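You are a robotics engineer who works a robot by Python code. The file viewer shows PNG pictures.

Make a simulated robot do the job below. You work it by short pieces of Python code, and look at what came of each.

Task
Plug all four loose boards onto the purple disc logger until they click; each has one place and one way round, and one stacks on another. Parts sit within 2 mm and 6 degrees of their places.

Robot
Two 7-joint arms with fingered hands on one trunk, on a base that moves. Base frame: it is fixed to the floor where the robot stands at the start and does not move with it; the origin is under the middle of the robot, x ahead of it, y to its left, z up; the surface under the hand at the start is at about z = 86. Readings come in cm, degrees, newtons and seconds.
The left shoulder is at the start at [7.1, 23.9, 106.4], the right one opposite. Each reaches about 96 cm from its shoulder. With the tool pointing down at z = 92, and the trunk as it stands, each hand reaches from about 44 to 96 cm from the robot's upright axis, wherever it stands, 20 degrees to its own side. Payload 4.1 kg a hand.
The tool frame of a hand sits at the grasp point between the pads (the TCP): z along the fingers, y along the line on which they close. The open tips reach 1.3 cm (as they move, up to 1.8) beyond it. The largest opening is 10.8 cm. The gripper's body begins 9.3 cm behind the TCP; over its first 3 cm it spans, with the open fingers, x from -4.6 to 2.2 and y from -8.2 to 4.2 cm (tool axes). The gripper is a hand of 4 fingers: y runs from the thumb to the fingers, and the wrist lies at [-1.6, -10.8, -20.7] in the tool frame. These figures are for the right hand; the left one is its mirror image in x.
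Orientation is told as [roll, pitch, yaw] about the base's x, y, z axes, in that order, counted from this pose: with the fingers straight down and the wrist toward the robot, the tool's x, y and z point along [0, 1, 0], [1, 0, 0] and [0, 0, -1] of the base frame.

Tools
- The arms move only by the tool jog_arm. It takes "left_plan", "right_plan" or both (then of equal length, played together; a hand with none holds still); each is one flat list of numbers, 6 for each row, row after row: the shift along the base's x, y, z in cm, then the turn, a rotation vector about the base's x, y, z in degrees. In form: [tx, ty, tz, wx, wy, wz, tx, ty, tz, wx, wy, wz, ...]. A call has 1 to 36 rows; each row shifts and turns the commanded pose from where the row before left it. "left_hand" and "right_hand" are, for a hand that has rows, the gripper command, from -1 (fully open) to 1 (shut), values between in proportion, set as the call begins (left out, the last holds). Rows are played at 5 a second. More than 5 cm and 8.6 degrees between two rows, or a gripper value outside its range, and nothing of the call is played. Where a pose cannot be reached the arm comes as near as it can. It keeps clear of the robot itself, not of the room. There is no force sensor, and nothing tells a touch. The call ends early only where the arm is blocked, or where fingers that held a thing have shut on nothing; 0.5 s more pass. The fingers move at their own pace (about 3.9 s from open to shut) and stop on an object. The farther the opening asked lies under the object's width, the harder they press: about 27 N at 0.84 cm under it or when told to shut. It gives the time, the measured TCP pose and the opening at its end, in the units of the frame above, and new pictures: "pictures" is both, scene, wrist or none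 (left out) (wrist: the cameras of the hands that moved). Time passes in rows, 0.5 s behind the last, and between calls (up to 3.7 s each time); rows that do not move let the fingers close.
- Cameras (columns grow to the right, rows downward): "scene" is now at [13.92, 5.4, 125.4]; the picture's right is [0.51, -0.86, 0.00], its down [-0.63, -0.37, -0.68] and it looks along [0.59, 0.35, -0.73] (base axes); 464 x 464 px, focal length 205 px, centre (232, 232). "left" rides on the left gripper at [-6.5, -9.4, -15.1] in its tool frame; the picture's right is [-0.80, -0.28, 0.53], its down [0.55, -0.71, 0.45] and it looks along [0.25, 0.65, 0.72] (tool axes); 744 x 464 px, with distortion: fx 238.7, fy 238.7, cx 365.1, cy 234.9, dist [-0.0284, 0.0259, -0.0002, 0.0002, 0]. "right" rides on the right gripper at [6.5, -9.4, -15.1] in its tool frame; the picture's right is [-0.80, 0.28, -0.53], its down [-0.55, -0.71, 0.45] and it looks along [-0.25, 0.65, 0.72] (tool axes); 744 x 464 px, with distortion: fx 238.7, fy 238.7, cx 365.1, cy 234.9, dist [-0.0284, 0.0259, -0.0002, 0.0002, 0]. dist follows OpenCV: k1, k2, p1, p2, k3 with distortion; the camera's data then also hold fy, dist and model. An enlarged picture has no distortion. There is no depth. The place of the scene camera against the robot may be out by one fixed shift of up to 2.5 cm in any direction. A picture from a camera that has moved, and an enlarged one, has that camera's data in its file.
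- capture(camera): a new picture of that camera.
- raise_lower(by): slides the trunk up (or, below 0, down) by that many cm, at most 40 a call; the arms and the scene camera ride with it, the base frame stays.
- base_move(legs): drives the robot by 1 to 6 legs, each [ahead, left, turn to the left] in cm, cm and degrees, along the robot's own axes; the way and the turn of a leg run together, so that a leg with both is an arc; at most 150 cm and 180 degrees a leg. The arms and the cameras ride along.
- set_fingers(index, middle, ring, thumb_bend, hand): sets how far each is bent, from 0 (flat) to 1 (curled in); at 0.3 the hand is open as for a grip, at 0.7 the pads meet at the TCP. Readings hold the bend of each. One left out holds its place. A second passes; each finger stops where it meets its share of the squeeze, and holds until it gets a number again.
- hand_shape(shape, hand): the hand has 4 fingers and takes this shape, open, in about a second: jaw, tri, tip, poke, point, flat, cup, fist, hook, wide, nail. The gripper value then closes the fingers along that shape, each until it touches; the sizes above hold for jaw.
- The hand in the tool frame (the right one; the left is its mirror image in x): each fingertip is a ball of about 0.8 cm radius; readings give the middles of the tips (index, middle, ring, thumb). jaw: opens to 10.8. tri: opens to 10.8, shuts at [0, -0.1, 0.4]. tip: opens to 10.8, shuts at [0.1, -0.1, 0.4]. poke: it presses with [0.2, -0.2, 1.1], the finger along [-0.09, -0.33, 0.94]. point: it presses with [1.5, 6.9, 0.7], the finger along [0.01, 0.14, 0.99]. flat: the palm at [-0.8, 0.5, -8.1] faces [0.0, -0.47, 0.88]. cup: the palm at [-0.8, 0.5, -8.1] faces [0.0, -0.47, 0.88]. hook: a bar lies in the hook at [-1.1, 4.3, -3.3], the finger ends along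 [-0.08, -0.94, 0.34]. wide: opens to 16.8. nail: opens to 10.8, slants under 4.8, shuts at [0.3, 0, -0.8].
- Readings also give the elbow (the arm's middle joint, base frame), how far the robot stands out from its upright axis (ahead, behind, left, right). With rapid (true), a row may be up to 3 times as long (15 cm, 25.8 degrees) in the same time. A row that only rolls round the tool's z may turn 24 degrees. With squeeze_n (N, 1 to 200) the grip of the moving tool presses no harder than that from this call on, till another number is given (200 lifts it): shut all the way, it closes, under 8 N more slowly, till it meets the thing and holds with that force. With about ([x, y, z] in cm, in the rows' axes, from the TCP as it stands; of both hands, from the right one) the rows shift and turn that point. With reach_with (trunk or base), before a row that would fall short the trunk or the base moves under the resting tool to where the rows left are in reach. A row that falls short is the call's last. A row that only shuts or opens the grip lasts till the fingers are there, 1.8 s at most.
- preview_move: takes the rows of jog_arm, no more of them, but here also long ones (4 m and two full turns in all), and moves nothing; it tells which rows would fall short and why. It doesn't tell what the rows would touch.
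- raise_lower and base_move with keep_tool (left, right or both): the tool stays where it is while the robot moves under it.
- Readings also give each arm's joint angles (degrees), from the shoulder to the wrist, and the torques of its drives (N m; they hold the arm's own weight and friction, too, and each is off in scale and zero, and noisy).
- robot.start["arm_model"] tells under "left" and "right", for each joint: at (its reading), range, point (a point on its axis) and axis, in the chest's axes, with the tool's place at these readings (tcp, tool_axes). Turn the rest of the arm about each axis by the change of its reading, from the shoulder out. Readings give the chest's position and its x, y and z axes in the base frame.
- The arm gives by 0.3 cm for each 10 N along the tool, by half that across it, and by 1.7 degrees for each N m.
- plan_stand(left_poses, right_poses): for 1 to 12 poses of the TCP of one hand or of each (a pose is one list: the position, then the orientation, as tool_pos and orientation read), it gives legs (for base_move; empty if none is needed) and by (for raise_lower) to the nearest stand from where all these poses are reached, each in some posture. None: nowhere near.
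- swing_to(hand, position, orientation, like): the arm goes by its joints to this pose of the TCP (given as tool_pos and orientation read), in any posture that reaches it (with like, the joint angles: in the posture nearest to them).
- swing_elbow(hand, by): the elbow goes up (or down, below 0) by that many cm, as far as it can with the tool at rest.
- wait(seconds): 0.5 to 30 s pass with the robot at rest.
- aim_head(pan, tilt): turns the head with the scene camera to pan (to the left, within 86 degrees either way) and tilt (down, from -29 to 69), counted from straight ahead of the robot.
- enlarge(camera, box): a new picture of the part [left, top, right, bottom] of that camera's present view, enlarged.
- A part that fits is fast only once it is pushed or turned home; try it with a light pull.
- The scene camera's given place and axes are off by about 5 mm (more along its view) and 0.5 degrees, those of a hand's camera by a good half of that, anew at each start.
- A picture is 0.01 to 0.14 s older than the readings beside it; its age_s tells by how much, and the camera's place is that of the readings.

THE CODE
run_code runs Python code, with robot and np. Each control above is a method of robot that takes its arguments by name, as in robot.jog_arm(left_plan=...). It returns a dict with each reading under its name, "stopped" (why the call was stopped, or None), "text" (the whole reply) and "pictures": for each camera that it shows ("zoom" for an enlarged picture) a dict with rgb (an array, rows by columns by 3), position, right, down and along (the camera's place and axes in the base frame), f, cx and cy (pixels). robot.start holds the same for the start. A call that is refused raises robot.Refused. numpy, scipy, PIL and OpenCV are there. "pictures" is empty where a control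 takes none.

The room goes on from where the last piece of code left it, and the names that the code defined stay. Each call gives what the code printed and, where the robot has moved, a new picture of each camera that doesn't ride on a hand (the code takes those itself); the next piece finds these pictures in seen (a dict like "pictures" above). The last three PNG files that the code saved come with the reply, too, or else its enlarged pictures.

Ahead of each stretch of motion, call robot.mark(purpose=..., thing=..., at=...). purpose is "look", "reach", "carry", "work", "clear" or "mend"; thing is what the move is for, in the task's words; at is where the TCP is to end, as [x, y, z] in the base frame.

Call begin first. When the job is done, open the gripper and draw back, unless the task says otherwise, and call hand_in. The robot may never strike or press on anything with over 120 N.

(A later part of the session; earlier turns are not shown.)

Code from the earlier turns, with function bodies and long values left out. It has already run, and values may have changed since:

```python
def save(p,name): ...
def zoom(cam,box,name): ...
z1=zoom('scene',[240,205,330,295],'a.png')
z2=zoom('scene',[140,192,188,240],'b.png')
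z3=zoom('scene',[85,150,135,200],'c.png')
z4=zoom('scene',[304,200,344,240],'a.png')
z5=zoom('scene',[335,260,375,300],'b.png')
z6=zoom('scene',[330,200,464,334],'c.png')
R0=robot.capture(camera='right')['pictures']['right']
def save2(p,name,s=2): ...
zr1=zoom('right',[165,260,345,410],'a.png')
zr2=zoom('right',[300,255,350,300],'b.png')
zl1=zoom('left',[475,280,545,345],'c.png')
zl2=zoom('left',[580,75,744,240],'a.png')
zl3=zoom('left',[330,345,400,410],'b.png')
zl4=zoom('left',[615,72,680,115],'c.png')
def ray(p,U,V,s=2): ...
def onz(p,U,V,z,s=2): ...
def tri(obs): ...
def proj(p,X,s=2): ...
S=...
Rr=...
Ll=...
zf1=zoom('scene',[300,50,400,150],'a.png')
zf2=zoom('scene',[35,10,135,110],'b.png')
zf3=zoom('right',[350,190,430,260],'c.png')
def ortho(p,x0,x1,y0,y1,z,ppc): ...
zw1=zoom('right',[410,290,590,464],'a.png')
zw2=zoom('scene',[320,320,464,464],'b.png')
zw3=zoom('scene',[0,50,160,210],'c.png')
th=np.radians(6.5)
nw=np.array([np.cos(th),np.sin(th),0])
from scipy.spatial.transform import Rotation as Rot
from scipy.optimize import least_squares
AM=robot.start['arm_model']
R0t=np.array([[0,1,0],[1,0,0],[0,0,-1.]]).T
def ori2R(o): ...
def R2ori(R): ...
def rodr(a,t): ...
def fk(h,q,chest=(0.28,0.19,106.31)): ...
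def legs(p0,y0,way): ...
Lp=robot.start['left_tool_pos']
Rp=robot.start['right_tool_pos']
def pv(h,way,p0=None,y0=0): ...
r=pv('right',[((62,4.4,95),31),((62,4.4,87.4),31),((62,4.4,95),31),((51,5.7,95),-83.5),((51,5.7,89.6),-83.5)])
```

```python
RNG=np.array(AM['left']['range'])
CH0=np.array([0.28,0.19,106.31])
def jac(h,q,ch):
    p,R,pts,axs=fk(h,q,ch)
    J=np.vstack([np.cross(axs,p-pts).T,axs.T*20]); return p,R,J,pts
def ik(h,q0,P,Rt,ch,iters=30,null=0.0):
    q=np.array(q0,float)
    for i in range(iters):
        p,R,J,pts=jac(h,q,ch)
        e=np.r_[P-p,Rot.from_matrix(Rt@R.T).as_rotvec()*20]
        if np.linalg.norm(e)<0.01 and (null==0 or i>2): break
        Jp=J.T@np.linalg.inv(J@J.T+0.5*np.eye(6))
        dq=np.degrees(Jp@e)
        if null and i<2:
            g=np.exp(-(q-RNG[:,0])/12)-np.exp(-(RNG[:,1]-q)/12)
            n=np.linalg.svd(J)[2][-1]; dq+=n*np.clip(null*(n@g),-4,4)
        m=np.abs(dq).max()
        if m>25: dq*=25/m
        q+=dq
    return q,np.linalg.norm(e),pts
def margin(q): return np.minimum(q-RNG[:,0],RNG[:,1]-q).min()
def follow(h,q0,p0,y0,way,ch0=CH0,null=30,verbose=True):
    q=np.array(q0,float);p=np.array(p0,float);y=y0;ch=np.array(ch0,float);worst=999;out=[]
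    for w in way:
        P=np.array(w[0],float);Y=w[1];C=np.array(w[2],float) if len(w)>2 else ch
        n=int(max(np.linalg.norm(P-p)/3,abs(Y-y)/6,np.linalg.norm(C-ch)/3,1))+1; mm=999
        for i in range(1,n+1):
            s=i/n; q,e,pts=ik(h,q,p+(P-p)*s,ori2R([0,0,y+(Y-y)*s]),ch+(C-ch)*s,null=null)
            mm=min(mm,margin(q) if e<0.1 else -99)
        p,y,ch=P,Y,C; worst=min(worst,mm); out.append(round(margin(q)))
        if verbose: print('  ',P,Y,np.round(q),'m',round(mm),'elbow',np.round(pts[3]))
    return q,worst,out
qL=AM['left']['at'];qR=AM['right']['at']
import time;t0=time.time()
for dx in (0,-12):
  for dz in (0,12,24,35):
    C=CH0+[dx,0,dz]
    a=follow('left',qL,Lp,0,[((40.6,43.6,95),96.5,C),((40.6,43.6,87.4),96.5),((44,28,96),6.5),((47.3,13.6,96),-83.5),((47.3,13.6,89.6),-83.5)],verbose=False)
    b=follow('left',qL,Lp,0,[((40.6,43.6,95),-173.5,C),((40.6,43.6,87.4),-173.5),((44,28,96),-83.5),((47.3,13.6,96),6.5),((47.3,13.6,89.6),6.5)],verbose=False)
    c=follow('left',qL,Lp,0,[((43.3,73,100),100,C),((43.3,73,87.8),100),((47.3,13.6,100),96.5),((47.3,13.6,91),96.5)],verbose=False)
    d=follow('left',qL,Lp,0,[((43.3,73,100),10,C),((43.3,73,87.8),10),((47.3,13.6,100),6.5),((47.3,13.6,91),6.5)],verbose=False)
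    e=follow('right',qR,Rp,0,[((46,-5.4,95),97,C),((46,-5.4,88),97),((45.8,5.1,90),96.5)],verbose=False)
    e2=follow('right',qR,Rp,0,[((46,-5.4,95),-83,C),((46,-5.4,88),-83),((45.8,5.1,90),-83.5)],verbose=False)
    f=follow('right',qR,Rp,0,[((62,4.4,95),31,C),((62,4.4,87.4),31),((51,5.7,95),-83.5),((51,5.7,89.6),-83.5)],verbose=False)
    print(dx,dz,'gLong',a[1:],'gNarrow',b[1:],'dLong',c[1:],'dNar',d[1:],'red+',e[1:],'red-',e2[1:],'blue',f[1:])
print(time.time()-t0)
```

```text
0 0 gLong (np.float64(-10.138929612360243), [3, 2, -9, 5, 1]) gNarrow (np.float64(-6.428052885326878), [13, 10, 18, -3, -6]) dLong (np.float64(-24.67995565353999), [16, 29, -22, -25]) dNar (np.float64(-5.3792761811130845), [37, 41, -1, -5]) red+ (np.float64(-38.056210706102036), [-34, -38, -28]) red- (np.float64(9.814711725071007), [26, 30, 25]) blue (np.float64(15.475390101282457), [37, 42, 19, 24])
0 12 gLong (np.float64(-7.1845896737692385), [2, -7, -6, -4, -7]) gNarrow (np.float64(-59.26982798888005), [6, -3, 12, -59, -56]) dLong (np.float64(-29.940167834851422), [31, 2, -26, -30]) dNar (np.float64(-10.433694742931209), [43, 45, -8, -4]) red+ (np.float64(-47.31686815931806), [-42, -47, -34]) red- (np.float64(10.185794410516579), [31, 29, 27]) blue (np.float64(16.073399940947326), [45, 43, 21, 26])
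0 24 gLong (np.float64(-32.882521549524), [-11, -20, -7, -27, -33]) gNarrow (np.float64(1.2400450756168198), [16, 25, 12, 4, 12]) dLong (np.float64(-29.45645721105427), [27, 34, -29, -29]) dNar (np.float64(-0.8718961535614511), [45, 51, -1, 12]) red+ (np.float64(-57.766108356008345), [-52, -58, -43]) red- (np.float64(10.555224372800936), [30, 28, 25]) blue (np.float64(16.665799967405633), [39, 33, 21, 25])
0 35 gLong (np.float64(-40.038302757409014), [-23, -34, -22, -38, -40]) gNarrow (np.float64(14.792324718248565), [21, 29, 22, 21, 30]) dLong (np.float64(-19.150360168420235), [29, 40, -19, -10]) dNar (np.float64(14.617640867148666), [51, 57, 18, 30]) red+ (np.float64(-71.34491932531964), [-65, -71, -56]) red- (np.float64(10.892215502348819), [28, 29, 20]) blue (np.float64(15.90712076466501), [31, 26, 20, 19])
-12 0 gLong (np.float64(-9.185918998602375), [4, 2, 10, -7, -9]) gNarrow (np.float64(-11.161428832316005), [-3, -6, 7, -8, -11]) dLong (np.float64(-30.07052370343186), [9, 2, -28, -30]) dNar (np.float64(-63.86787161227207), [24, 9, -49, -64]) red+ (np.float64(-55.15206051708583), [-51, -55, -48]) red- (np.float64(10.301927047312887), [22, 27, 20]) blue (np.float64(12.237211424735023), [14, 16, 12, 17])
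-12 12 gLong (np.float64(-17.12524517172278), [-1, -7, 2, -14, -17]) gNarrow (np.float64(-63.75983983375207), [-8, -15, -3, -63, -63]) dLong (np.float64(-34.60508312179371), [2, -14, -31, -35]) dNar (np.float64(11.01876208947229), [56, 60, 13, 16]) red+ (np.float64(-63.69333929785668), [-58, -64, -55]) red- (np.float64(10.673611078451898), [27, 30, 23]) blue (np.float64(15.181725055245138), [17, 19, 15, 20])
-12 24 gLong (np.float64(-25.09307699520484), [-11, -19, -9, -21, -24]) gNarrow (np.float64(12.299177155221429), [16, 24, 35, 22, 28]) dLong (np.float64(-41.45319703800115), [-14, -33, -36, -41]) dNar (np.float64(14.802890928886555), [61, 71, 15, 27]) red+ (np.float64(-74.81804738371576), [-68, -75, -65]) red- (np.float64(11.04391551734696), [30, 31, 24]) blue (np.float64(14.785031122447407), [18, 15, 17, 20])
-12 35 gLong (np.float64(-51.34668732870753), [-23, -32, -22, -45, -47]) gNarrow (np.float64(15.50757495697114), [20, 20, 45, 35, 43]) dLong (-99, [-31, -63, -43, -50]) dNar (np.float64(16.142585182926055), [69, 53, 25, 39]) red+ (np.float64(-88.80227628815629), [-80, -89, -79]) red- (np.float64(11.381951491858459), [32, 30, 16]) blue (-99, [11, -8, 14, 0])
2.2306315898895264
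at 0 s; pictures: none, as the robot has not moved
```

```python
for dx,dz in ((0,0),(-10,15),(-12,24)):
    C=CH0+[dx,0,dz]; print('=====',dx,dz)
    print('gLong');follow('left',qL,Lp,0,[((40.6,43.6,95),96.5,C),((40.6,43.6,87.4),96.5),((44,28,96),6.5),((47.3,13.6,89.6),-83.5)])
    print('gNar');follow('left',qL,Lp,0,[((40.6,43.6,95),-173.5,C),((40.6,43.6,87.4),-173.5),((44,28,96),-83.5),((47.3,13.6,89.6),6.5)])
    print('dNar');follow('left',qL,Lp,0,[((43.3,73,100),10,C),((43.3,73,87.8),10),((47.3,13.6,91),6.5)])
    print('red-');follow('right',qR,Rp,0,[((46,-5.4,95),-83,C),((46,-5.4,88),-83),((45.8,5.1,90),-83.5)])
    print('red0');follow('right',qR,Rp,0,[((46,-5.4,95),7,C),((46,-5.4,88),7),((45.8,5.1,90),6.5)])
    print('blue');follow('right',qR,Rp,0,[((62,4.4,95),31,C),((62,4.4,87.4),31),((51,5.7,89.6),-83.5)])
```

```text
===== 0 0
gLong
   [40.6 43.6 95. ] 96.5 [-33. 128.  37. 141.  97. -97. 157.] m 1 elbow [ 16.  54. 128.]
   [40.6 43.6 87.4] 96.5 [-44. 133.  32. 142.  87. -86. 165.] m 2 elbow [ 20.  52. 128.]
   [44. 28. 96.] 6.5 [-38. 122.  45. 153.  66. -63.  95.] m -10 elbow [ 15.  56. 125.]
   [47.3 13.6 89.6] -83.5 [-59. 145.  63. 127. 133. -28. -33.] m -8 elbow [ 28.  47. 127.]
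gNar
   [40.6 43.6 95. ] -173.5 [ -46.  134.   44.  108.  143. -100. -144.] m 9 elbow [ 21.  52. 128.]
   [40.6 43.6 87.4] -173.5 [ -55.  137.   42.  110.  139.  -88. -147.] m 10 elbow [ 24.  51. 126.]
   [44. 28. 96.] -83.5 [-41. 124.  51. 124. 146. -50. -52.] m 9 elbow [ 16.  55. 126.]
   [47.3 13.6 89.6] 6.5 [-58. 154.  58. 146.  54. -65. 125.] m -7 elbow [ 31.  43. 128.]
dNar
   [ 43.3  73.  100. ] 10 [-25.  86.  49.  97.  86. -78.   8.] m 14 elbow [  3.  62. 106.]
   [43.3 73.  87.8] 10 [-25.  77.  37. 101.  77. -68.   7.] m 39 elbow [  1.  61. 100.]
   [47.3 13.6 91. ] 6.5 [  75.   60.  -67.  153.   56. -104.  111.] m -12 elbow [ 39.  48. 108.]
red-
   [46.  -5.4 95. ] -83 [ 131.   31. -115.  103.  -62.   89.  -21.] m 10 elbow [ 38. -22. 134.]
   [46.  -5.4 88. ] -83 [ 124.   27. -117.  104.  -67.   84.  -15.] m 28 elbow [ 41. -20. 130.]
   [45.8  5.1 90. ] -83.5 [ 126.   14. -112.   89.  -59.   90.  -17.] m 25 elbow [ 40. -12. 129.]
red0
   [46.  -5.4 95. ] 7 [ 110.   55.  -85.  129. -105.   76.  -85.] m 13 elbow [ 39. -40. 126.]
   [46.  -5.4 88. ] 7 [ 106.   50.  -91.  131. -116.   75.  -77.] m 13 elbow [ 42. -38. 123.]
   [45.8  5.1 90. ] 6.5 [ 112.   34.  -89.  119. -109.   77.  -73.] m 16 elbow [ 44. -26. 125.]
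blue
   [62.   4.4 95. ] 31 [  98.   42.  -77.   92. -101.   61. -135.] m 15 elbow [ 45. -34. 118.]
   [62.   4.4 87.4] 31 [  93.   40.  -82.   93. -108.   56. -130.] m 39 elbow [ 46. -34. 115.]
   [51.   5.7 89.6] -83.5 [ 122.   13. -111.   79.  -63.   94.  -24.] m 21 elbow [ 42. -12. 126.]
===== -10 15
gLong
   [40.6 43.6 95. ] 96.5 [-64. 148.  38. 122.  84. -74. 163.] m -1 elbow [ 20.  47. 140.]
   [40.6 43.6 87.4] 96.5 [-73. 155.  35. 117.  79. -66. 170.] m -8 elbow [ 24.  45. 136.]
   [44. 28. 96.] 6.5 [-61. 146.  31. 131.  28. -42. 124.] m -7 elbow [ 19.  48. 141.]
   [47.3 13.6 89.6] -83.5 [-77. 165.  40.  96.  16.  24.  66.] m -18 elbow [ 28.  40. 133.]
gNar
   [40.6 43.6 95. ] -173.5 [ -74.  154.   48.   84.  142.  -86. -157.] m -8 elbow [ 24.  45. 136.]
   [40.6 43.6 87.4] -173.5 [ -82.  160.   45.   79.  143.  -79. -161.] m -16 elbow [ 27.  43. 132.]
   [44. 28. 96.] -83.5 [-70. 145.  54. 103. 157. -38. -77.] m -15 elbow [ 20.  49. 138.]
   [47.3 13.6 89.6] 6.5 [-48. 207.  23. 109. 218.  20. -10.] m -60 elbow [ 25.  10. 142.]
dNar
   [ 43.3  73.  100. ] 10 [ -2.  86.   4.  89.  80. -55.  10.] m 16 elbow [ -0.  62. 119.]
   [43.3 73.  87.8] 10 [  0.  76.  -5.  85.  72. -48.   8.] m 55 elbow [  0.  61. 112.]
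   [47.3 13.6 91. ] 6.5 [  42.   41.  -55.  127.   22. -100.   79.] m 14 elbow [ 24.  44. 101.]
red-
   [46.  -5.4 95. ] -83 [ 110.   22. -116.   84.  -77.   87.  -25.] m 11 elbow [ 36. -20. 136.]
   [46.  -5.4 88. ] -83 [ 103.   19. -117.   80.  -81.   84.  -22.] m 30 elbow [ 37. -19. 130.]
   [45.8  5.1 90. ] -83.5 [ 104.    6. -113.   65.  -76.   91.  -25.] m 24 elbow [ 35. -11. 129.]
red0
   [46.  -5.4 95. ] 7 [  93.   47.  -92.  114. -125.   67.  -89.] m 15 elbow [ 34. -38. 130.]
   [46.  -5.4 88. ] 7 [  88.   43.  -96.  111. -134.   65.  -85.] m 30 elbow [ 35. -37. 126.]
   [45.8  5.1 90. ] 6.5 [  92.   29.  -93.  102. -128.   70.  -82.] m 32 elbow [ 37. -27. 126.]
blue
   [62.   4.4 95. ] 31 [  85.   32.  -82.   69. -105.   48. -149.] m 17 elbow [ 37. -30. 123.]
   [62.   4.4 87.4] 31 [  82.   28.  -87.   65. -107.   41. -147.] m 24 elbow [ 37. -29. 119.]
   [51.   5.7 89.6] -83.5 [  97.    4. -104.   51.  -87.   98.  -34.] m 17 elbow [ 36. -11. 124.]
===== -12 24
gLong
   [40.6 43.6 95. ] 96.5 [-76. 158.  37. 112.  80. -65. 168.] m -11 elbow [ 23.  44. 143.]
   [40.6 43.6 87.4] 96.5 [-85. 165.  35. 105.  77. -59. 173.] m -19 elbow [ 26.  41. 138.]
   [44. 28. 96.] 6.5 [-74. 156.  30. 120.  13. -40. 140.] m -19 elbow [ 22.  45. 144.]
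   [47.3 13.6 89.6] -83.5 [-99. 167.  59.  77. -10.  28.  80.] m -36 elbow [ 27.  41. 131.]
gNar
   [40.6 43.6 95. ] -173.5 [  65.   67.  -80.   89.  113.  -99. -141.] m 12 elbow [ 22.  53. 129.]
   [40.6 43.6 87.4] -173.5 [  64.   62.  -88.   82.  111.  -91. -146.] m 19 elbow [ 23.  51. 126.]
   [44. 28. 96.] -83.5 [ 68.  75. -85. 109. 118. -40. -54.] m 25 elbow [ 19.  55. 133.]
   [47.3 13.6 89.6] 6.5 [ 47.  45. -76. 115.  18. -81.  93.] m 24 elbow [ 23.  45. 113.]
dNar
   [ 43.3  73.  100. ] 10 [  5.  77.  -5.  83.  72. -52.   8.] m 17 elbow [  0.  61. 122.]
   [43.3 73.  87.8] 10 [  8.  66. -11.  73.  67. -44.   2.] m 62 elbow [  2.  58. 115.]
   [47.3 13.6 91. ] 6.5 [ 27.  28. -46. 114.   7. -92.  63.] m 23 elbow [ 15.  38. 101.]
red-
   [46.  -5.4 95. ] -83 [  99.   18. -116.   75.  -84.   85.  -25.] m 11 elbow [ 35. -19. 137.]
   [46.  -5.4 88. ] -83 [  91.   14. -116.   68.  -89.   83.  -25.] m 31 elbow [ 35. -19. 131.]
   [45.8  5.1 90. ] -83.5 [  92.    1. -111.   52.  -86.   91.  -28.] m 24 elbow [ 33. -10. 129.]
red0
   [46.  -5.4 95. ] 7 [  86.   42.  -96.  106. -135.   62.  -87.] m 15 elbow [ 33. -37. 133.]
   [46.  -5.4 88. ] 7 [  80.   37.  -99.  101. -142.   60.  -84.] m 22 elbow [ 33. -35. 128.]
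   [45.8  5.1 90. ] 6.5 [  85.   24.  -97.   93. -136.   65.  -82.] m 23 elbow [ 35. -26. 129.]
blue
   [62.   4.4 95. ] 31 [  79.   26.  -85.   58. -105.   40. -154.] m 17 elbow [ 35. -28. 126.]
   [62.   4.4 87.4] 31 [  75.   21.  -90.   50. -103.   32. -157.] m 15 elbow [ 34. -26. 122.]
   [51.   5.7 89.6] -83.5 [  85.   -3.  -98.   34. -102.   96.  -41.] m 19 elbow [ 32.  -9. 124.]
at 0 s; pictures: none, as the robot has not moved
```

```python
CUR={}  # current full pictures
def cap(cam):
    CUR[cam]=robot.capture(camera=cam)['pictures'][cam]; return CUR[cam]
def projfull(p,X):
    X=np.atleast_2d(np.asarray(X,float))-p['position']; z=X@p['along']; x=X@p['right']/z; y=X@p['down']/z
    if 'dist' in p:
        k1,k2,p1,p2,k3=p['dist']; r2=x*x+y*y; k=1+k1*r2+k2*r2*r2
        x,y=x*k+2*p1*x*y+p2*(r2+2*x*x), y*k+p1*(r2+2*y*y)+2*p2*x*y
    return np.stack([x*p['f']+p['cx'],y*p['f']+p['cy']],-1)
STATE={'id':0,'r':robot.start}
def zat(cam,X,rad,name=None,fresh=False):
    if fresh or cam not in CUR or CUR[cam].get('sid')!=STATE['id']:
        cap(cam); CUR[cam]['sid']=STATE['id']
    p=CUR[cam]; X=np.array(X,float); d=X-p['position']; d/=np.linalg.norm(d)
    a=np.cross(d,p['down']);a/=np.linalg.norm(a);b=np.cross(d,a)
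    uv=projfull(p,[X+rad*(a*np.cos(t)+b*np.sin(t)) for t in np.linspace(0,6.28,16)])
    H,W=p['rgb'].shape[:2]
    box=[max(0,uv[:,0].min()),max(0,uv[:,1].min()),min(W,uv[:,0].max()),min(H,uv[:,1].max())]
    z=robot.enlarge(camera=cam,box=[int(round(v)) for v in box])['pictures']['zoom']; z['cam']=cam; z['sid']=STATE['id']; z['r']={k:v for k,v in STATE['r'].items() if k!='pictures'}
    if name: save2(z,name)
    return z
for z_,c_ in ((z1,'scene'),(z2,'scene'),(z3,'scene'),(z4,'scene'),(z5,'scene'),(zf1,'scene'),(zf2,'scene'),(zf3,'right'),(zr1,'right'),(zr2,'right'),(zl1,'left'),(zl2,'left'),(zl3,'left'),(zl4,'left')):
    z_['cam']=c_; z_['sid']=0; z_['r']=robot.start
CAL={'scene':np.zeros(6),'left':np.zeros(6),'right':np.zeros(6)}
PN={}  # per (cam,sid) pose noise
def cor(p,cal=None,pn=None):
    cal=CAL if cal is None else cal; pn=PN if pn is None else pn
    c=cal[p['cam']]+pn.get((p['cam'],p['sid']),0)
    R=np.array([p['right'],p['down'],p['along']]).T; U,_,Vt=np.linalg.svd(R);R=U@Vt
    R2=R@Rot.from_rotvec(np.radians(c[3:])).as_matrix()
    q=dict(p); q['position']=p['position']+R@c[:3]; q['right'],q['down'],q['along']=R2.T; return q
def Rz(d): return rodr([0,0,1],np.radians(d))
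from scipy.ndimage import map_coordinates, gaussian_filter1d
def ridge_pts(p,a,b,w=4,n=25,m=0.1):
    g=p['rgb'].astype(float)[...,1]; a=np.array(a,float);b=np.array(b,float); t=(b-a)/np.linalg.norm(b-a); nn=np.array([-t[1],t[0]]); out=[]
    ss=np.arange(-w,w+.01,.25)
    for s in np.linspace(m,1-m,n):
        c=a+(b-a)*s
        if not(w+2<c[0]<g.shape[1]-w-2 and w+2<c[1]<g.shape[0]-w-2): continue
        pr=np.mean([map_coordinates(g,[(c[1]+k*t[1]+ss*nn[1]-.5),(c[0]+k*t[0]+ss*nn[0]-.5)],order=1) for k in (-1,0,1)],0)
        lo=max(pr[0],pr[-1])
        if pr.max()-lo<45 or lo>70: continue
        # both sides must be purple
        ok=True
        for sg in (-1,1):
            e=c+sg*w*nn; px=p['rgb'][int(e[1]),int(e[0])].astype(int)
            if px[2]-px[1]<10: ok=False
        if not ok: continue
        ww=np.clip(pr-(lo+0.3*(pr.max()-lo)),0,None); out.append(c+nn*(ww@ss)/ww.sum())
    return np.array(out).reshape(-1,2)
OBS=[]  # (pic, slot, edge idx, pts)
for p,D in ((z1,S),(zr1,Rr),(zl2,Ll)):
    for sl in 'ABC':
        for i in range(4):
            k0,k1=sl+str(i),sl+str((i+1)%4)
            if k0 in D and k1 in D:
                pts=ridge_pts(p,np.array(D[k0])/2,np.array(D[k1])/2,w=3)
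                if len(pts)>2: OBS.append((p,sl,i,pts))
print([(o[0]['cam'],o[1],o[2],len(o[3])) for o in OBS])
LG={'pose':np.array([47.35,13.6,88.3,6.5]),'A':np.array([0,0,1.58,3.17]),'B':np.array([2.6,-8.3,1.38,1.76]),'C':np.array([-2.6,-8.3,1.96,1.46])}
SG=np.array([[1,1],[1,-1],[-1,-1],[-1,1]])
def lw(u,lg=None):
    lg=LG if lg is None else lg
    return np.asarray(u,float)@Rz(lg['pose'][3]).T+lg['pose'][:3]
def slotc(sl,lg=None):
    lg=LG if lg is None else lg
    s=lg[sl]; return lw(np.c_[s[:2]+SG*s[2:],np.zeros(4)],lg)
def linedist(pts,a,b):
    t=(b-a)/np.linalg.norm(b-a); return (pts-a)@np.array([-t[1],t[0]])
PTS={}  # name -> (zknown class, list of (pic,U,V))
PTS['t1']=[(z1,297,163),(zr1,696,97),(zl2,452,517)];PTS['t2']=[(z1,44,337),(zr1,364,336),(zl2,650,763)];PTS['t3']=[(z2,717,461),(zl1,765,178)];PTS['t4']=[(z3,131,546),(zl3,297,603)]
for i,(a,b) in enumerate(zip([(341,339),(693,452),(567,587),(204,466)],[(362,514),(831,194),(1070,430),(566,761)])): PTS['g%d'%i]=[(z2,*a),(zl1,*b)]
for i,(a,b,c) in enumerate(zip([(293,362),(523,361),(620,566),(381,569)],[(612,318),(861,323),(897,658),(640,662)],[(375,602),(502,352),(1116,313),(984,574)])): PTS['b%d'%i]=[(z4,*a),(zr2,*b),(zl4,*c)]
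TIPS=[] # (pic, hand, idx, silhouette pts)
TZ=[86.0]
def toolT(r,h): return np.array(r[h+'_tool_pos'],float),ori2R(r[h+'_orientation'])
def BA(verbose=True,sp=0.03,sr=0.05):
    keys=sorted({(o[0]['cam'],o[0]['sid']) for o in OBS}|{(o[0]['cam'],o[0]['sid']) for v in PTS.values() for o in v})
    names=list(PTS); P0=[tri([(cor(p),U,V) for p,U,V in PTS[k]])[0] for k in names]
    x0=np.r_[CAL['scene'],CAL['left'],CAL['right'],LG['pose'],LG['A'][2:],LG['B'],LG['C'],TZ[0],np.concatenate([PN.get(k,np.zeros(6)) for k in keys]),np.ravel(P0)]
    def un(x):
        cal={'scene':x[:6],'left':x[6:12],'right':x[12:18]}; lg={'pose':x[18:22],'A':np.r_[0,0,x[22:24]],'B':x[24:28],'C':x[28:32]}
        pn={k:x[33+6*i:39+6*i] for i,k in enumerate(keys)}; P=x[33+6*len(keys):].reshape(-1,3); return cal,lg,x[32],pn,P
    def res(x,parts=False):
        cal,lg,tz,pn,P=un(x); cache={}
        def C(p):
            if id(p) not in cache: cache[id(p)]=cor(p,cal,pn)
            return cache[id(p)]
        sc={s:slotc(s,lg) for s in 'ABC'}; r1=[]
        for p,sl,i,pts in OBS:
            c=proj(C(p),sc[sl],1); r1.append(linedist(pts,c[i],c[(i+1)%4])/0.5)
        r2=[]
        for k,X in zip(names,P):
            for p,U,V in PTS[k]: r2.append((proj(C(p),X)-[U,V])/2.5)
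            if k[0]=='t': r2.append([(X[2]-tz)/0.01])
        r4=[np.zeros(0)]
        for p,h,i,pts in TIPS:
            t,R=toolT(p['r'],h); X=t+R@np.array(p['r'][h+'_fingertips'][i]); q=cor(p,cal,{})
            d=np.array([np.linalg.norm(np.cross(X-q['position'],ray(q,U,V)[1])) for U,V in pts]); r4.append((d-d.mean())/0.08)
        r3=[cal['scene']/[1.5,1.5,1.5,.5,.5,.5],cal['left']/[.2,.2,.3,.25,.25,.25],cal['right']/[.2,.2,.3,.25,.25,.25],[(tz-86)/0.5]]+[pn[k]/([sp]*3+[sr]*3) for k in keys]
        out=[np.concatenate(r) for r in (r1,r2,r3,r4)]
        return out if parts else np.concatenate(out)
    s=least_squares(res,x0,loss='soft_l1',f_scale=2); cal,lg,tz,pn,P=un(s.x); CAL.update(cal);LG.update(lg);TZ[0]=tz;PN.update(pn)
    sd=np.sqrt(np.diag(np.linalg.inv(s.jac.T@s.jac)))
    if verbose:
        print('rms',[round(float(np.sqrt(np.mean(r**2))),2) for r in res(s.x,True) if len(r)]);print(CAL);print('sd',sd[:22]);print(LG,'table',tz,sd[32])
        for k in keys[-8:]: print(k,PN[k])
    return dict(zip(names,P))
PP=BA(); print(PP)
```

```text
[('scene', 'A', 0, 5), ('scene', 'A', 1, 25), ('scene', 'A', 2, 11), ('scene', 'A', 3, 25), ('scene', 'B', 0, 6), ('scene', 'B', 1, 12), ('scene', 'B', 2, 5), ('scene', 'B', 3, 15), ('scene', 'C', 0, 5), ('scene', 'C', 1, 17), ('scene', 'C', 2, 16), ('scene', 'C', 3, 23), ('right', 'A', 0, 5), ('right', 'A', 1, 25), ('right', 'A', 2, 25), ('right', 'A', 3, 25), ('right', 'B', 0, 7), ('right', 'B', 1, 17), ('right', 'B', 2, 24), ('right', 'B', 3, 20), ('right', 'C', 0, 6), ('right', 'C', 1, 21), ('right', 'C', 2, 25), ('right', 'C', 3, 25), ('left', 'A', 0, 4), ('left', 'A', 1, 18), ('left', 'A', 2, 25), ('left', 'A', 3, 25), ('left', 'B', 0, 5), ('left', 'B', 1, 13), ('left', 'B', 2, 25), ('left', 'B', 3, 20), ('left', 'C',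 3, 22)]
rms [0.05, 0.25, 0.4]
{'scene': array([ 0.396,  0.267, -0.649,  0.43 , -0.101,  0.294]), 'left': array([ 0.082,  0.054,  0.325,  0.141, -0.119,  0.15 ]), 'right': array([ 0.067, -0.067, -0.318,  0.02 , -0.106, -0.165])}
sd [0.225 0.252 0.287 0.109 0.149 0.139 0.181 0.167 0.236 0.13  0.112 0.148
 0.185 0.164 0.23  0.16  0.173 0.176 0.236 0.232 0.36  0.183]
{'pose': array([47.388, 13.564, 88.11 ,  6.773]), 'A': array([0.   , 0.   , 1.571, 3.171]), 'B': array([ 2.599, -8.378,  1.377,  1.769]), 'C': array([-2.593, -8.378,  1.969,  1.47 ])} table 85.99317055943797 0.37468111759640205
('left', 0) [ 0.002  0.001  0.003  0.005 -0.005  0.006]
('right', 0) [ 0.001 -0.001 -0.003  0.001 -0.004 -0.006]
('scene', 0) [ 0.     0.    -0.     0.004 -0.001  0.003]
{'t1': array([55.018, 17.488, 85.994]), 't2': array([45.923, 20.421, 85.993]), 't3': array([43.561, 41.209, 85.993]), 't4': array([43.059, 80.291, 85.993]), 'g0': array([42.103, 47.153, 86.879]), 'g1': array([42.862, 40.836, 86.873]), 'g2': array([39.719, 40.439, 86.89 ]), 'g3': array([38.955, 46.767, 86.913]), 'b0': array([62.904,  6.492, 86.857]), 'b1': array([64.372,  4.091, 86.863]), 'b2': array([61.283,  2.258, 86.872]), 'b3': array([59.836,  4.651, 86.863])}
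at 0 s; pictures: none, as the robot has not moved
```

```python
def frame(c,yaw): return (np.array(c,float),Rz(yaw))
def loc(F,X): return (np.asarray(X)-F[0])@F[1]
def wor(F,u): return np.asarray(u,float)@F[1].T+F[0]
def onplane(p,U,V,F,ax,val):
    o,d=ray(cor(p),U,V); o=loc(F,o); d=d@F[1]; return o+d*(val-o[ax])/d[ax]
g=np.array([PP['g%d'%i] for i in range(4)]); b=np.array([PP['b%d'%i] for i in range(4)])
v=g[0]+g[3]-g[1]-g[2]; Fg=frame(g.mean(0),np.degrees(np.arctan2(v[1],v[0]))-90); print('green',Fg[0],np.degrees(np.arctan2(v[1],v[0]))-90,loc(Fg,g))
v=b[0]+b[1]-b[2]-b[3]; yb=np.degrees(np.arctan2(v[1],v[0]))+90; Fb=frame(b.mean(0),yb); print('blue',Fb[0],yb,loc(Fb,b))
print('green blade bottom ends',onplane(z2,314,519,Fg,2,-.86),onplane(z2,513,586,Fg,2,-.86))
print('green sockets top')
for a,c in [((377,329),(443,465)),((353,350),(473,502)),((614,403),(760,250)),((597,427),(797,286)),((303,456),(682,634)),((455,501),(894,495)),((476,477),(857,456)),((327,433),(649,595))]:
    print(loc(Fg,tri([(cor(z2),*a),(cor(zl1),*c)])[0]))
print('usb')
for a,c in [((599,474),(861,315)),((641,487),(917,276)),((608,515),(970,330)),((566,501),(914,368))]:
    print(loc(Fg,tri([(cor(z2),*a),(cor(zl1),*c)])[0]))
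print('button',loc(Fg,tri([(cor(z2),298,400),(cor(zl1),498,603)])[0]))
print('blue can')
for a,c,d in [((354,373),(668,391),(576,501)),((551,373),(881,393),(683,290)),((616,507),(906,618),(1096,260)),((416,511),(691,620),(985,477))]:
    print(loc(Fb,tri([(cor(z4),*a),(cor(zr2),*c),(cor(zl4),*d)])[0]))
print('blue blade',onplane(zl4,535,641,Fb,2,-.86),onplane(zl4,795,630,Fb,2,-.86),'other',onplane(z4,543,596,Fb,2,-.86))
FL=frame(LG['pose'][:3],LG['pose'][3])
print('A long base',onplane(z1,202,346,FL,2,0),onplane(z1,434,421,FL,2,0),'A short base',onplane(z1,262,297,FL,2,0),onplane(z1,424,346,FL,2,0))
print('B long base',onplane(z1,631,391,FL,2,0),onplane(z1,772,433,FL,2,0),'B short base',onplane(z1,670,345,FL,2,0),onplane(z1,759,370,FL,2,0))
print('C long base',onplane(z1,594,583,FL,2,0),onplane(z1,717,623,FL,2,0),'C short base',onplane(z1,643,489,FL,2,0),onplane(z1,717,511,FL,2,0))
rr=np.array([onz(cor(z5),*q,86.86) for q in [(286,266),(264,616),(630,735)]]); v=rr[0]-rr[1]; w=rr[1]-rr[2]
yr=(np.degrees(np.arctan2(v[1],v[0]))+np.degrees(np.arctan2(w[1],w[0]))-90)/2; Fr=frame((rr[0]+rr[2])/2,yr); print('red',Fr[0],yr,loc(Fr,rr))
print('red blade',onplane(z5,283,640,Fr,2,-.86),onplane(z5,540,727,Fr,2,-.86))
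print('sink base',onplane(z5,310,549,Fr,2,0),onplane(z5,596,644,Fr,2,0),onplane(z5,320,345,Fr,2,0))
print('sink top',onplane(z5,352,496,Fr,1,1.2),onplane(z5,363,285,Fr,1,1.2),onplane(z5,646,591,Fr,1,-1.2),onplane(z5,646,375,Fr,1,-1.2), 'cap',onplane(z5,390,293,Fr,0,1.6))
print('disp',[onz(cor(z3),*q,86.86) for q in [(555,567),(418,665),(196,620)]],onz(cor(zl3),555,593,86.86), tri([(cor(z3),325,489),(cor(zl3),436,346)]))
print([onz(cor(z3),*q,87.66) for q in [(325,489),(526,532),(412,617)]],[onz(cor(zl3),*q,87.66) for q in [(436,346),(514,552)]])
print('disp blade',onz(cor(z3),435,684,86),onz(cor(z3),312,660,86))
print('plate',[onz(cor(zl3),*q,86.8) for q in [(498,824),(905,547)]])
```

```text
green [40.91  43.799 86.889] 6.870488507099125 [[ 1.586  3.187 -0.01 ]
 [ 1.584 -3.175 -0.016]
 [-1.584 -3.193  0.001]
 [-1.586  3.181  0.024]]
blue [62.099  4.373 86.864] 120.82616141134181 [[ 1.407 -1.778 -0.007]
 [-1.407 -1.808 -0.001]
 [-1.398  1.785  0.008]
 [ 1.398  1.801 -0.001]]
green blade bottom ends [-1.175  1.806 -0.86 ] [-1.181 -1.753 -0.86 ]
green sockets top
[1.362 2.119 0.715]
[0.86  2.145 0.705]
[ 1.363 -2.105  0.72 ]
[ 0.878 -2.13   0.652]
[-1.322  1.354  0.674]
[-1.324 -1.308  0.753]
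[-0.834 -1.31   0.8  ]
[-0.829  1.333  0.705]
usb
[ 0.362 -2.443  0.282]
[ 0.37  -3.169  0.287]
[-0.366 -3.144  0.356]
[-0.375 -2.432  0.374]
button [-0.001  2.648  0.23 ]
blue can
[ 1.197 -0.749  0.745]
[-1.181 -0.788  0.705]
[-1.166  1.576  0.74 ]
[1.148 1.586 0.718]
blue blade [ 1.003 -0.752 -0.86 ] [ 0.981  0.795 -0.86 ] other [-0.904  1.398 -0.86 ]
A long base [-1.232  2.819  0.   ] [-1.289 -2.808  0.   ] A short base [0.872 1.997 0.   ] [ 0.888 -2.008  0.   ]
B long base [ 1.445 -6.775  0.   ] [ 1.467 -9.966  0.   ] B short base [ 3.266 -7.344  0.   ] [ 3.307 -9.398  0.   ]
C long base [-4.351 -7.097  0.   ] [-4.336 -9.689  0.   ] C short base [-1.35  -7.577  0.   ] [-1.312 -9.191  0.   ]
red [46.109 -5.95  86.86 ] 7.440577453064705 [[ 1.985  1.482  0.   ]
 [-2.012  1.518  0.   ]
 [-1.985 -1.482  0.   ]]
red blade [-1.563  1.054 -0.86 ] [-1.578 -1.101 -0.86 ]
sink base [-1.134  1.164  0.   ] [-1.147 -1.209  0.   ] [1.185 1.156 0.   ]
sink top [-1.208  1.2    1.023] [1.119 1.2   1.094] [-1.185 -1.2    0.998] [ 1.147 -1.2    1.04 ] cap [1.6   0.764 0.532]
disp [array([45.945, 71.127, 86.86 ]), array([42.579, 70.536, 86.86 ]), array([41.458, 75.318, 86.86 ])] [41.473 75.328 86.86 ] (array([44.872, 75.893, 87.587]), [0.03793971628352259, 0.037939716283524605])
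[array([44.847, 75.742, 87.66 ]), array([45.78 , 71.219, 87.66 ]), array([42.906, 70.594, 87.66 ])] [array([44.816, 75.859, 87.66 ]), array([41.972, 75.299, 87.66 ])]
disp blade [42.983 71.19  86.   ] [42.335 73.83  86.   ]
plate [array([39.292, 77.044, 86.8  ]), array([40.123, 69.924, 86.8  ])]
at 0 s; pictures: none, as the robot has not moved
```

```python
CMD={h:toolT(robot.start,h) for h in ('left','right')}
LOG=[]
def upd(r,show=('left','right')):
    STATE['id']+=1; STATE['r']=r; LOG.append({k:v for k,v in r.items() if k!='pictures'})
    print('t',r.get('t'),'stopped',r['stopped'],'chest',r.get('chest position'),'base',r.get('robot x, y, heading'))
    for h in show:
        print(h,r[h+'_tool_pos'],r[h+'_orientation'],'w',r[h+'_width'],'cmd',CMD[h][0],R2ori(CMD[h][1])); print('  tips',r[h+'_fingertips'],'bend',r[h+'_bend']); print('  q',r[h+'_joint angles'],'tau',r[h+'_joint torques'],'elbow',r[h+'_elbow'])
    ex=[k for k in r if k not in robot.start]
    for k in ex: print('  ',k,':',r[k])
    return r
def mkrows(h,way,vs=3.5,va=7.0,ease=True,n=None):
    # way: list of (P,R or yaw); returns smooth rows through the way points
    Ps=[CMD[h][0]];Rs=[CMD[h][1]]
    for P,R in way:
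        Ps.append(np.array(P,float)); Rs.append(Rs[-1] if R is None else (ori2R([0,0,R]) if np.isscalar(R) else R))
    rv=[Rot.from_matrix(Rs[i+1]@Rs[i].T).as_rotvec() for i in range(len(way))]
    c=np.r_[0,np.cumsum([max(np.linalg.norm(Ps[i+1]-Ps[i])/vs,np.degrees(np.linalg.norm(rv[i]))/va,1e-6) for i in range(len(way))])]
    if n is None: n=int(np.ceil(c[-1]))+(2 if ease and c[-1]>2 else 0)
    w=np.ones(n)
    if ease and n>=5: w[0]=w[-1]=.33;w[1]=w[-2]=.7
    ss=np.cumsum(w)/w.sum()*c[-1]; rows=[];p,R=CMD[h]
    for s in ss:
        i=min(np.searchsorted(c,s-1e-9)-1,len(way)-1);i=max(i,0); f=(s-c[i])/(c[i+1]-c[i])
        p2=Ps[i]+(Ps[i+1]-Ps[i])*f;R2=Rot.from_rotvec(rv[i]*f).as_matrix()@Rs[i]
        rows.append(np.r_[p2-p,np.degrees(Rot.from_matrix(R2@R.T).as_rotvec())]);p,R=p2,R2
    return np.array(rows),(p,R)
def flat(rows): return [round(float(v),4) for v in np.ravel(rows)]
def go(h,way,grip=None,vs=3.5,va=7.0,check=True,n=None,pad=0,**kw):
    rows,end=mkrows(h,way,vs,va,n=n)
    if pad: rows=np.vstack([rows,np.zeros((pad,6))])
    if check:
        t=robot.preview_move(**{h+'_plan':flat(rows)})['text']
        if 'every row is in reach' not in t: print('NOT MOVED',t); return None
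    a={h+'_plan':flat(rows)}
    if grip is not None: a[h+'_hand']=float(grip)
    r=robot.jog_arm(**a,**kw); CMD[h]=end; return upd(r,(h,))
def gv(w): return 1-2*w/10.8
print(robot.preview_move(right_plan=flat(mkrows('right',[((46.1,-5.95,93.5),-82.6)])[0]))['text'])
robot.mark(purpose='reach',thing='red board',at=[46.1,-5.95,88.0])
upd(robot.hand_shape(shape='tri',hand='right'),('right',))
r=go('right',[((46.1,-5.95,93.5),-82.6)],grip=gv(4.2))
save2(cap('right'),'a.png')
```

```text
every row is in reach
right fingertips at the last pose, as now bent (base frame): [[47.6, -12.1, 93.2], [45.8, -12.5, 93.2], [44.0, -12.7, 93.6], [44.5, -0.2, 93.3]]
t 0.9 stopped None chest [0.28, 0.19, 106.31] base [0.06, 0.17, -0.2]
right [47.91, 8.48, 116.09] [0.0, 0.1, 0.0] w 10.57 cmd [ 47.97   8.6  116.02] [0.  0.1 0. ]
  tips [[1.02, 6.11, 0.39], [-1.05, 6.23, 0.31], [-2.82, -0.74, -5.79], [-0.71, -6.13, 0.25]] bend [0.3, 0.3, 0.94, 0.31]
  q [116.0, 32.9, -56.2, 92.8, -97.3, 107.3, -97.3] tau [18.51, 8.52, 8.94, -6.13, 0.11, -0.23, 0.08] elbow [42.14, -25.17, 128.84]
t 4.8 stopped None chest [0.29, 0.17, 106.33] base [0.06, 0.17, -0.2]
right [45.95, -6.2, 93.72] [0.1, -0.2, -82.5] w 4.26 cmd [46.1  -5.95 93.5 ] [  0.    0.  -82.6]
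  tips [[0.89, 2.87, 0.38], [-0.97, 2.87, 0.43], [-2.68, -0.76, -6.01], [-0.2, -2.88, 0.37]] bend [0.55, 0.55, 0.95, 0.54]
  q [120.3, 34.3, -103.8, 105.3, -70.2, 98.0, -14.5] tau [18.96, 8.4, 7.62, -5.55, 0.81, 0.74, 0.17] elbow [41.58, -25.61, 129.5]
   right joints allow a turn about the tool's z of : [210.0, -140.0]
at 5 s; pictures: scene, a.png
```

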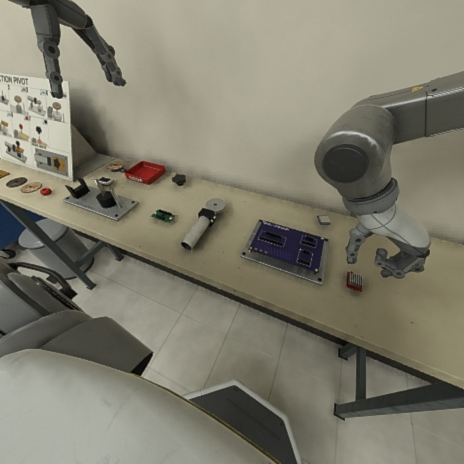

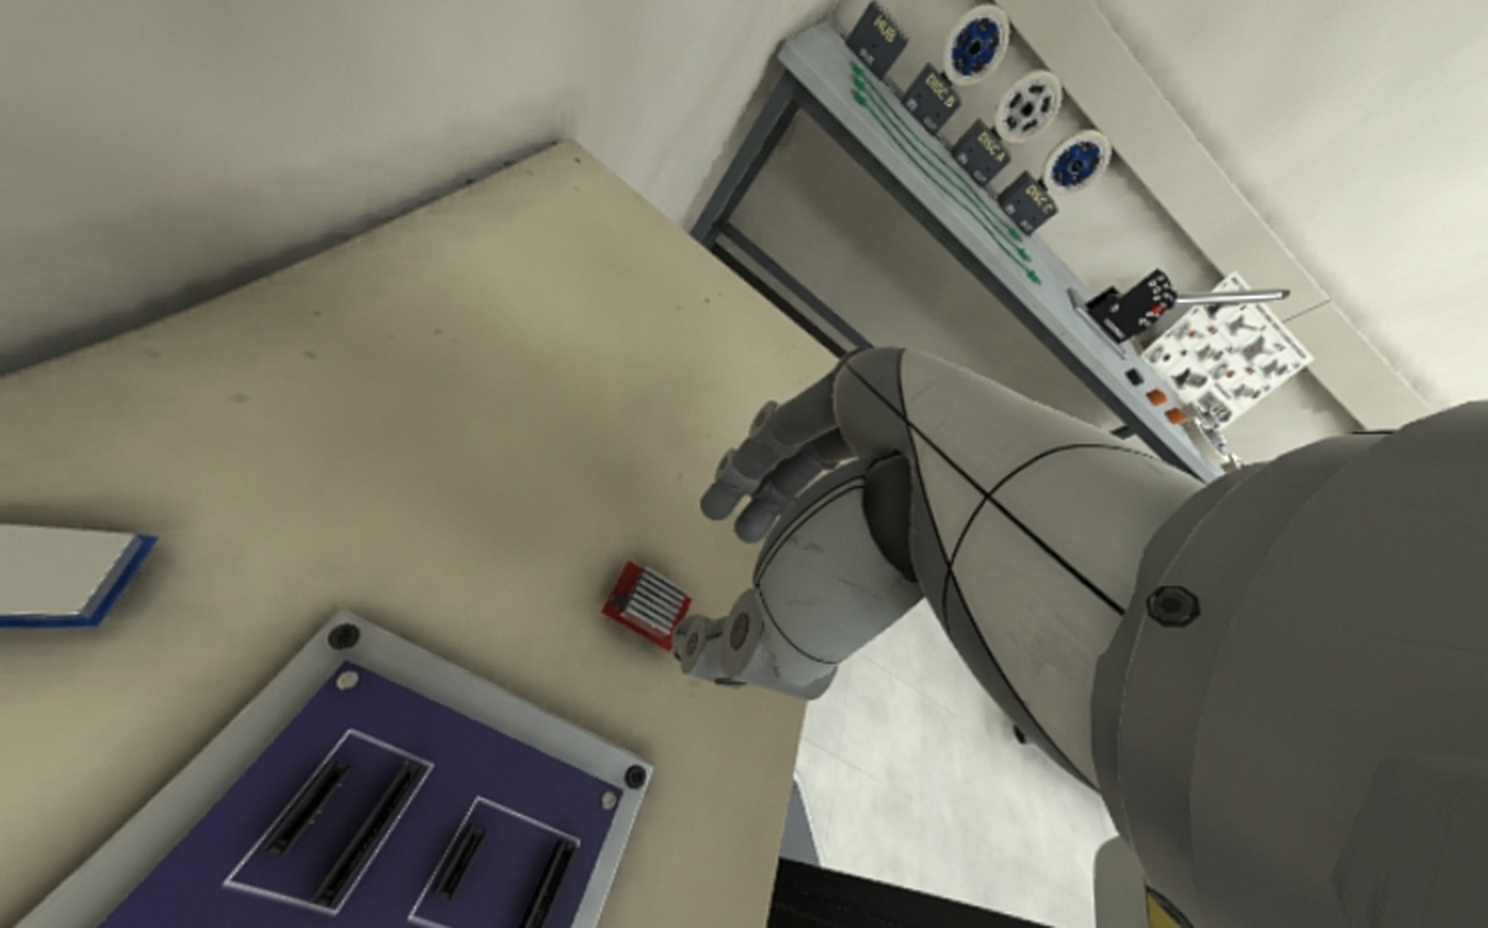

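```python
h1=zat('right',[46.1,-5.95,87],3.0,'a.png')
h1B=zat('right',lw([2.6,-8.38,0]),2.5,'b.png')
h1C=zat('right',lw([-2.6,-8.38,0]),2.7)
s1=zat('scene',[46,-6,90.5],6,'c.png')
def addslot(p,slots,w=None,init=None):
    q=cor(p); n=[]
    for sl in slots:
        c=proj(q,slotc(sl),1) if init is None else np.array(init)/2
        sc=p['f']/((slotc(sl).mean(0)-q['position'])@q['along'])
        for i in range(4):
            pts=ridge_pts(p,c[i],c[(i+1)%4],w=w or max(3,0.13*sc))
            n.append(len(pts))
            if len(pts)>2: OBS.append((p,sl,i,pts))
    print(n)
print(proj(cor(h1B),slotc('B')))
print(robot.capture(camera='right')['pictures']['right']['position'],h1['position'],h1B['position'])
t,R=toolT(STATE['r'],'right'); print(R.T@(h1['position']-t), toolT(robot.start,'right')[1].T@(R0['position']-toolT(robot.start,'right')[0]))
```

```text
[[ 364.975  720.914]
 [ 878.948   55.017]
 [1267.016  222.651]
 [ 846.183  884.85 ]]
[ 51.19   4.   108.71] [ 51.19   4.   108.71] [ 51.19   4.   108.71]
[  6.553  -9.376 -15.011] [  6.52   -9.256 -15.034]
at 5 s; pictures: a.png, b.png, c.png
```

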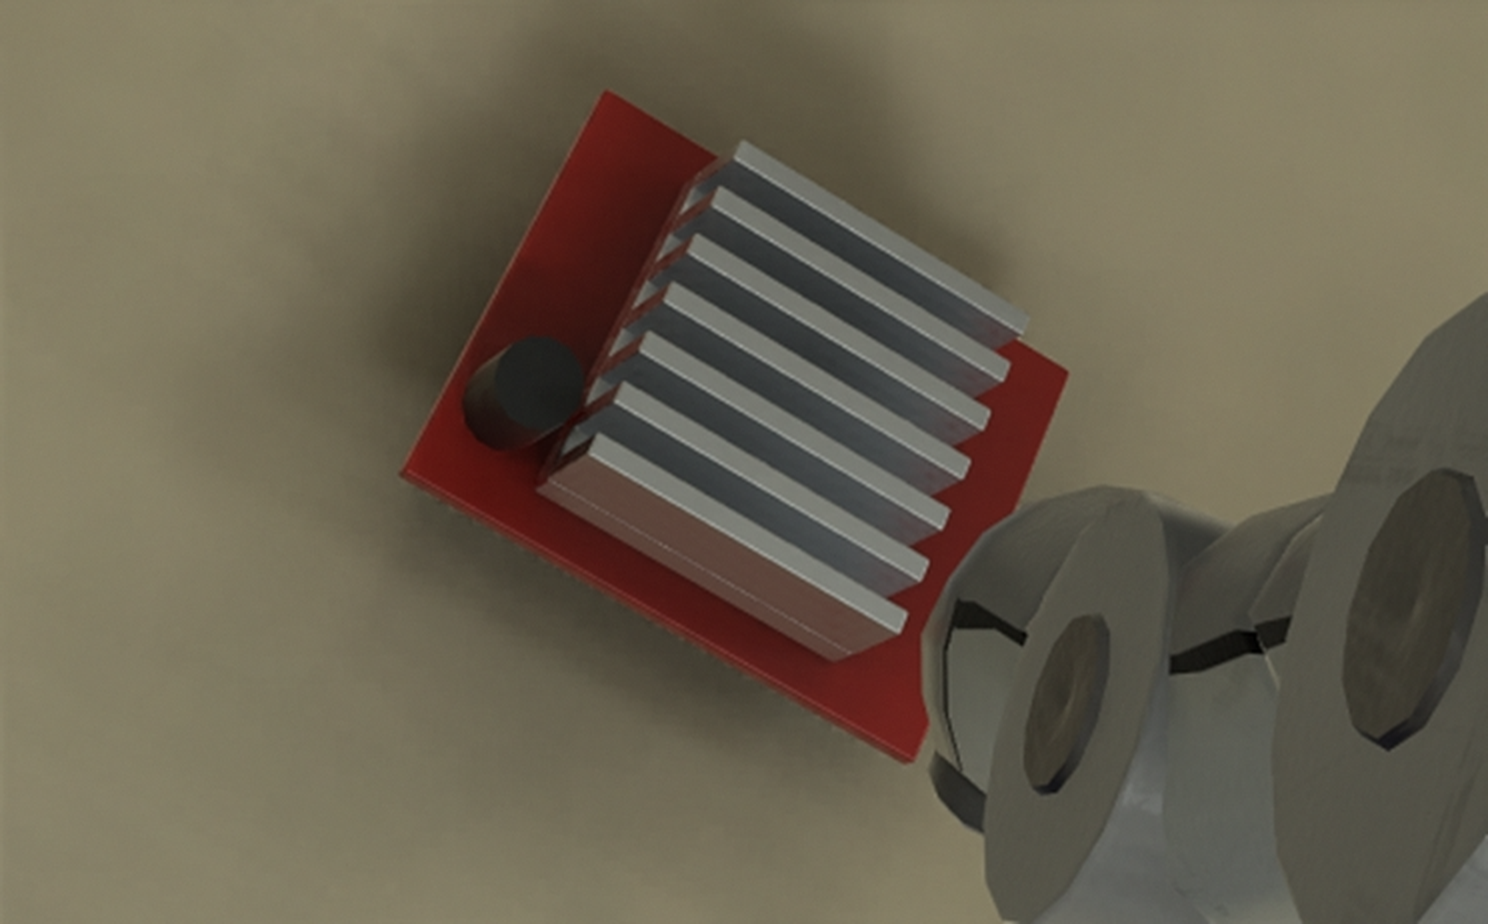

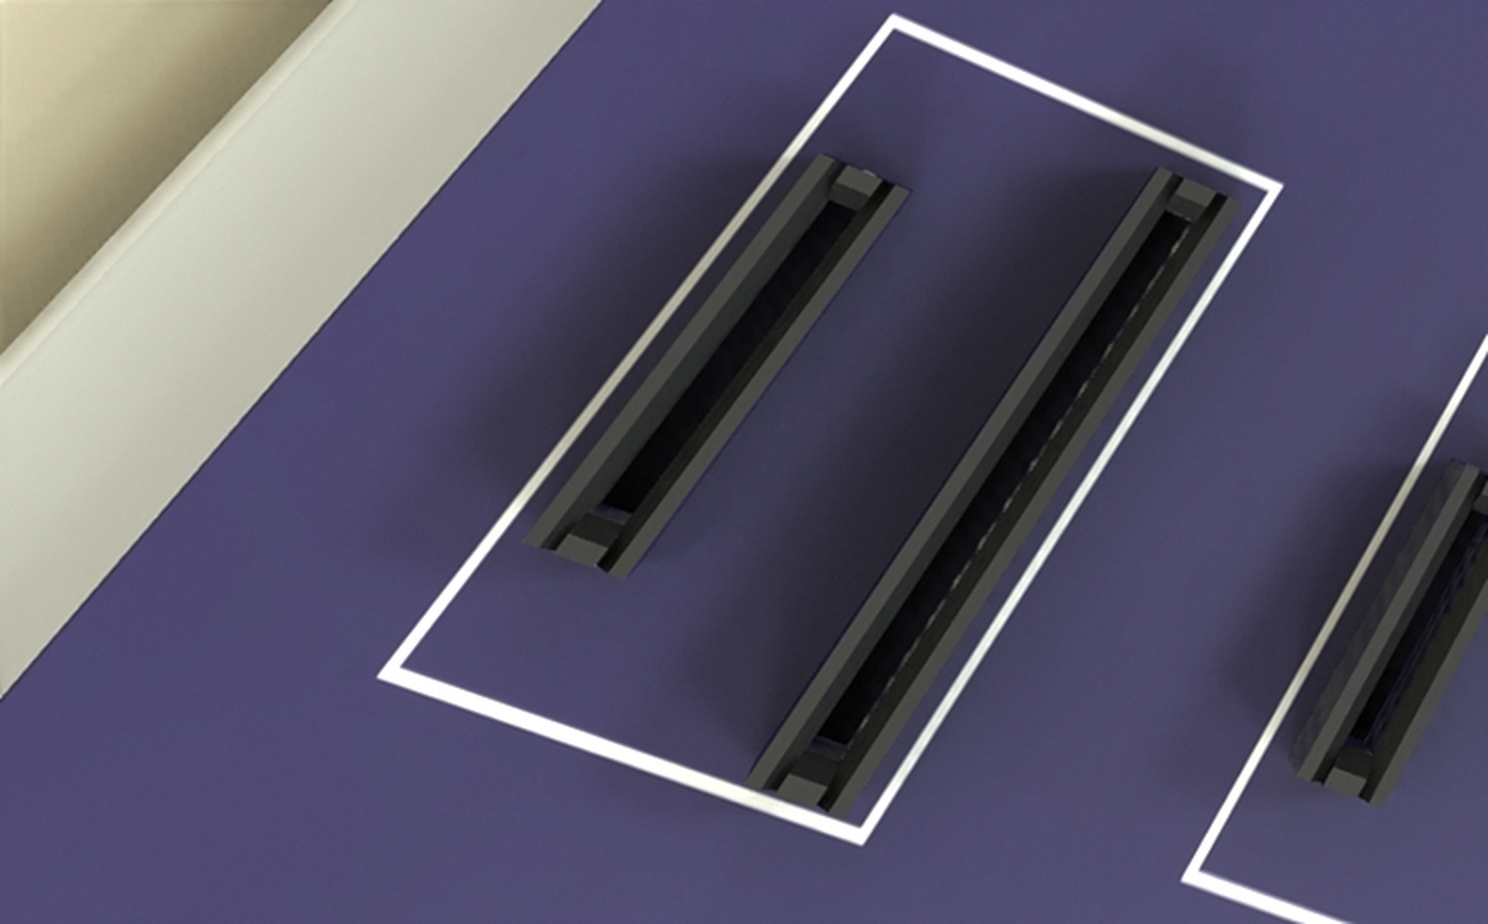

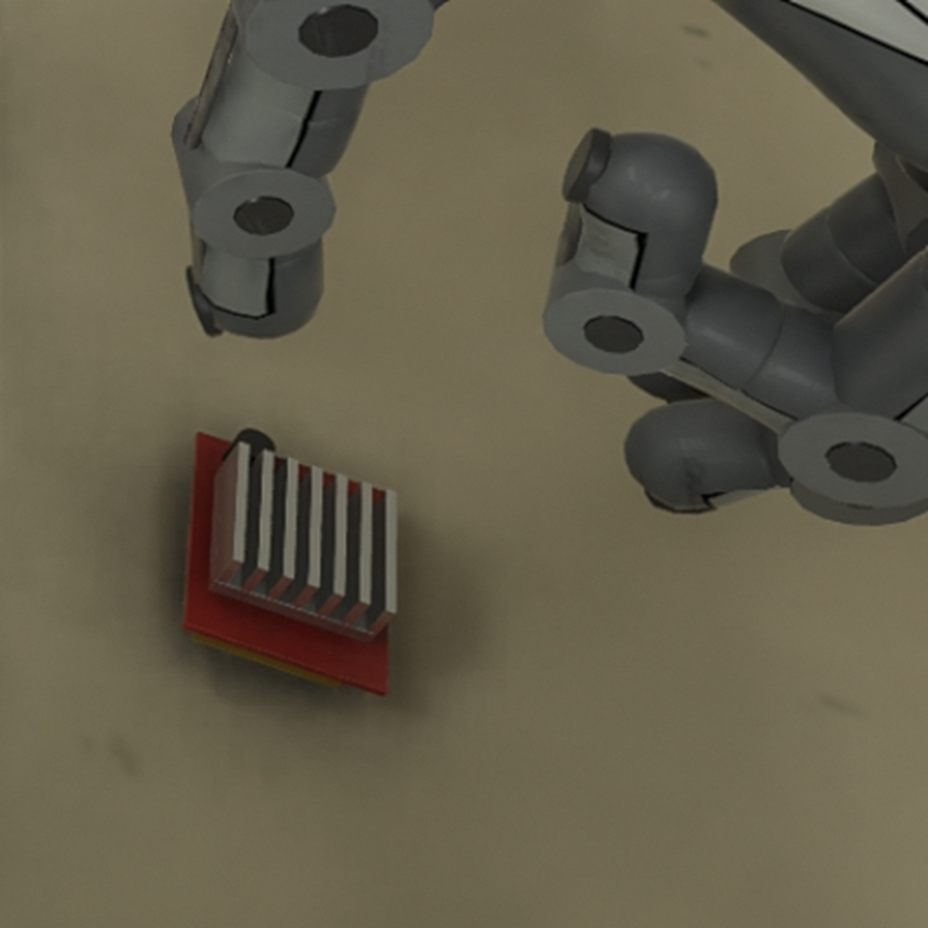

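```python
def ridge_pts(p,a,b,w=4,n=25,m=0.06):
    g=p['rgb'].astype(float)[...,1]; a=np.array(a,float);b=np.array(b,float); t=(b-a)/np.linalg.norm(b-a); nn=np.array([-t[1],t[0]]); out=[]
    ss=np.arange(-w,w+.01,.25)
    for s in np.linspace(m,1-m,n):
        c=a+(b-a)*s
        if not(w+2<c[0]<g.shape[1]-w-2 and w+2<c[1]<g.shape[0]-w-2): continue
        pr=np.mean([map_coordinates(g,[(c[1]+k*t[1]+ss*nn[1]-.5),(c[0]+k*t[0]+ss*nn[0]-.5)],order=1) for k in (-1,0,1)],0)
        lo=max(pr[0],pr[-1])
        if pr.max()-lo<40 or lo>0.55*pr.max(): continue
        ok=True
        for sg in (-1,1):
            e=c+sg*w*nn; px=p['rgb'][int(e[1]),int(e[0])].astype(int)
            if px[2]-px[1]<8 or px[0]<px[1]-3: ok=False
        if not ok: continue
        ww=np.clip(pr-(lo+0.3*(pr.max()-lo)),0,None); out.append(c+nn*(ww@ss)/ww.sum())
    return np.array(out).reshape(-1,2)
t,R=toolT(STATE['r'],'right')
hf=zat('right',t+R@[0,0,0.4],4.0,'a.png')
save2(h1C,'b.png')
tips=t+np.array(STATE['r']['right_fingertips'])@R.T
print(proj(cor(hf),tips),proj(cor(s1),tips))
```

```text
[[ 760.043  145.271]
 [ 907.821  248.034]
 [1512.163  452.65 ]
 [ 658.293  753.409]] [[709.727 360.538]
 [718.764 464.397]
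 [680.173 192.339]
 [279.768 290.8  ]]
at 5 s; pictures: a.png, b.png
```

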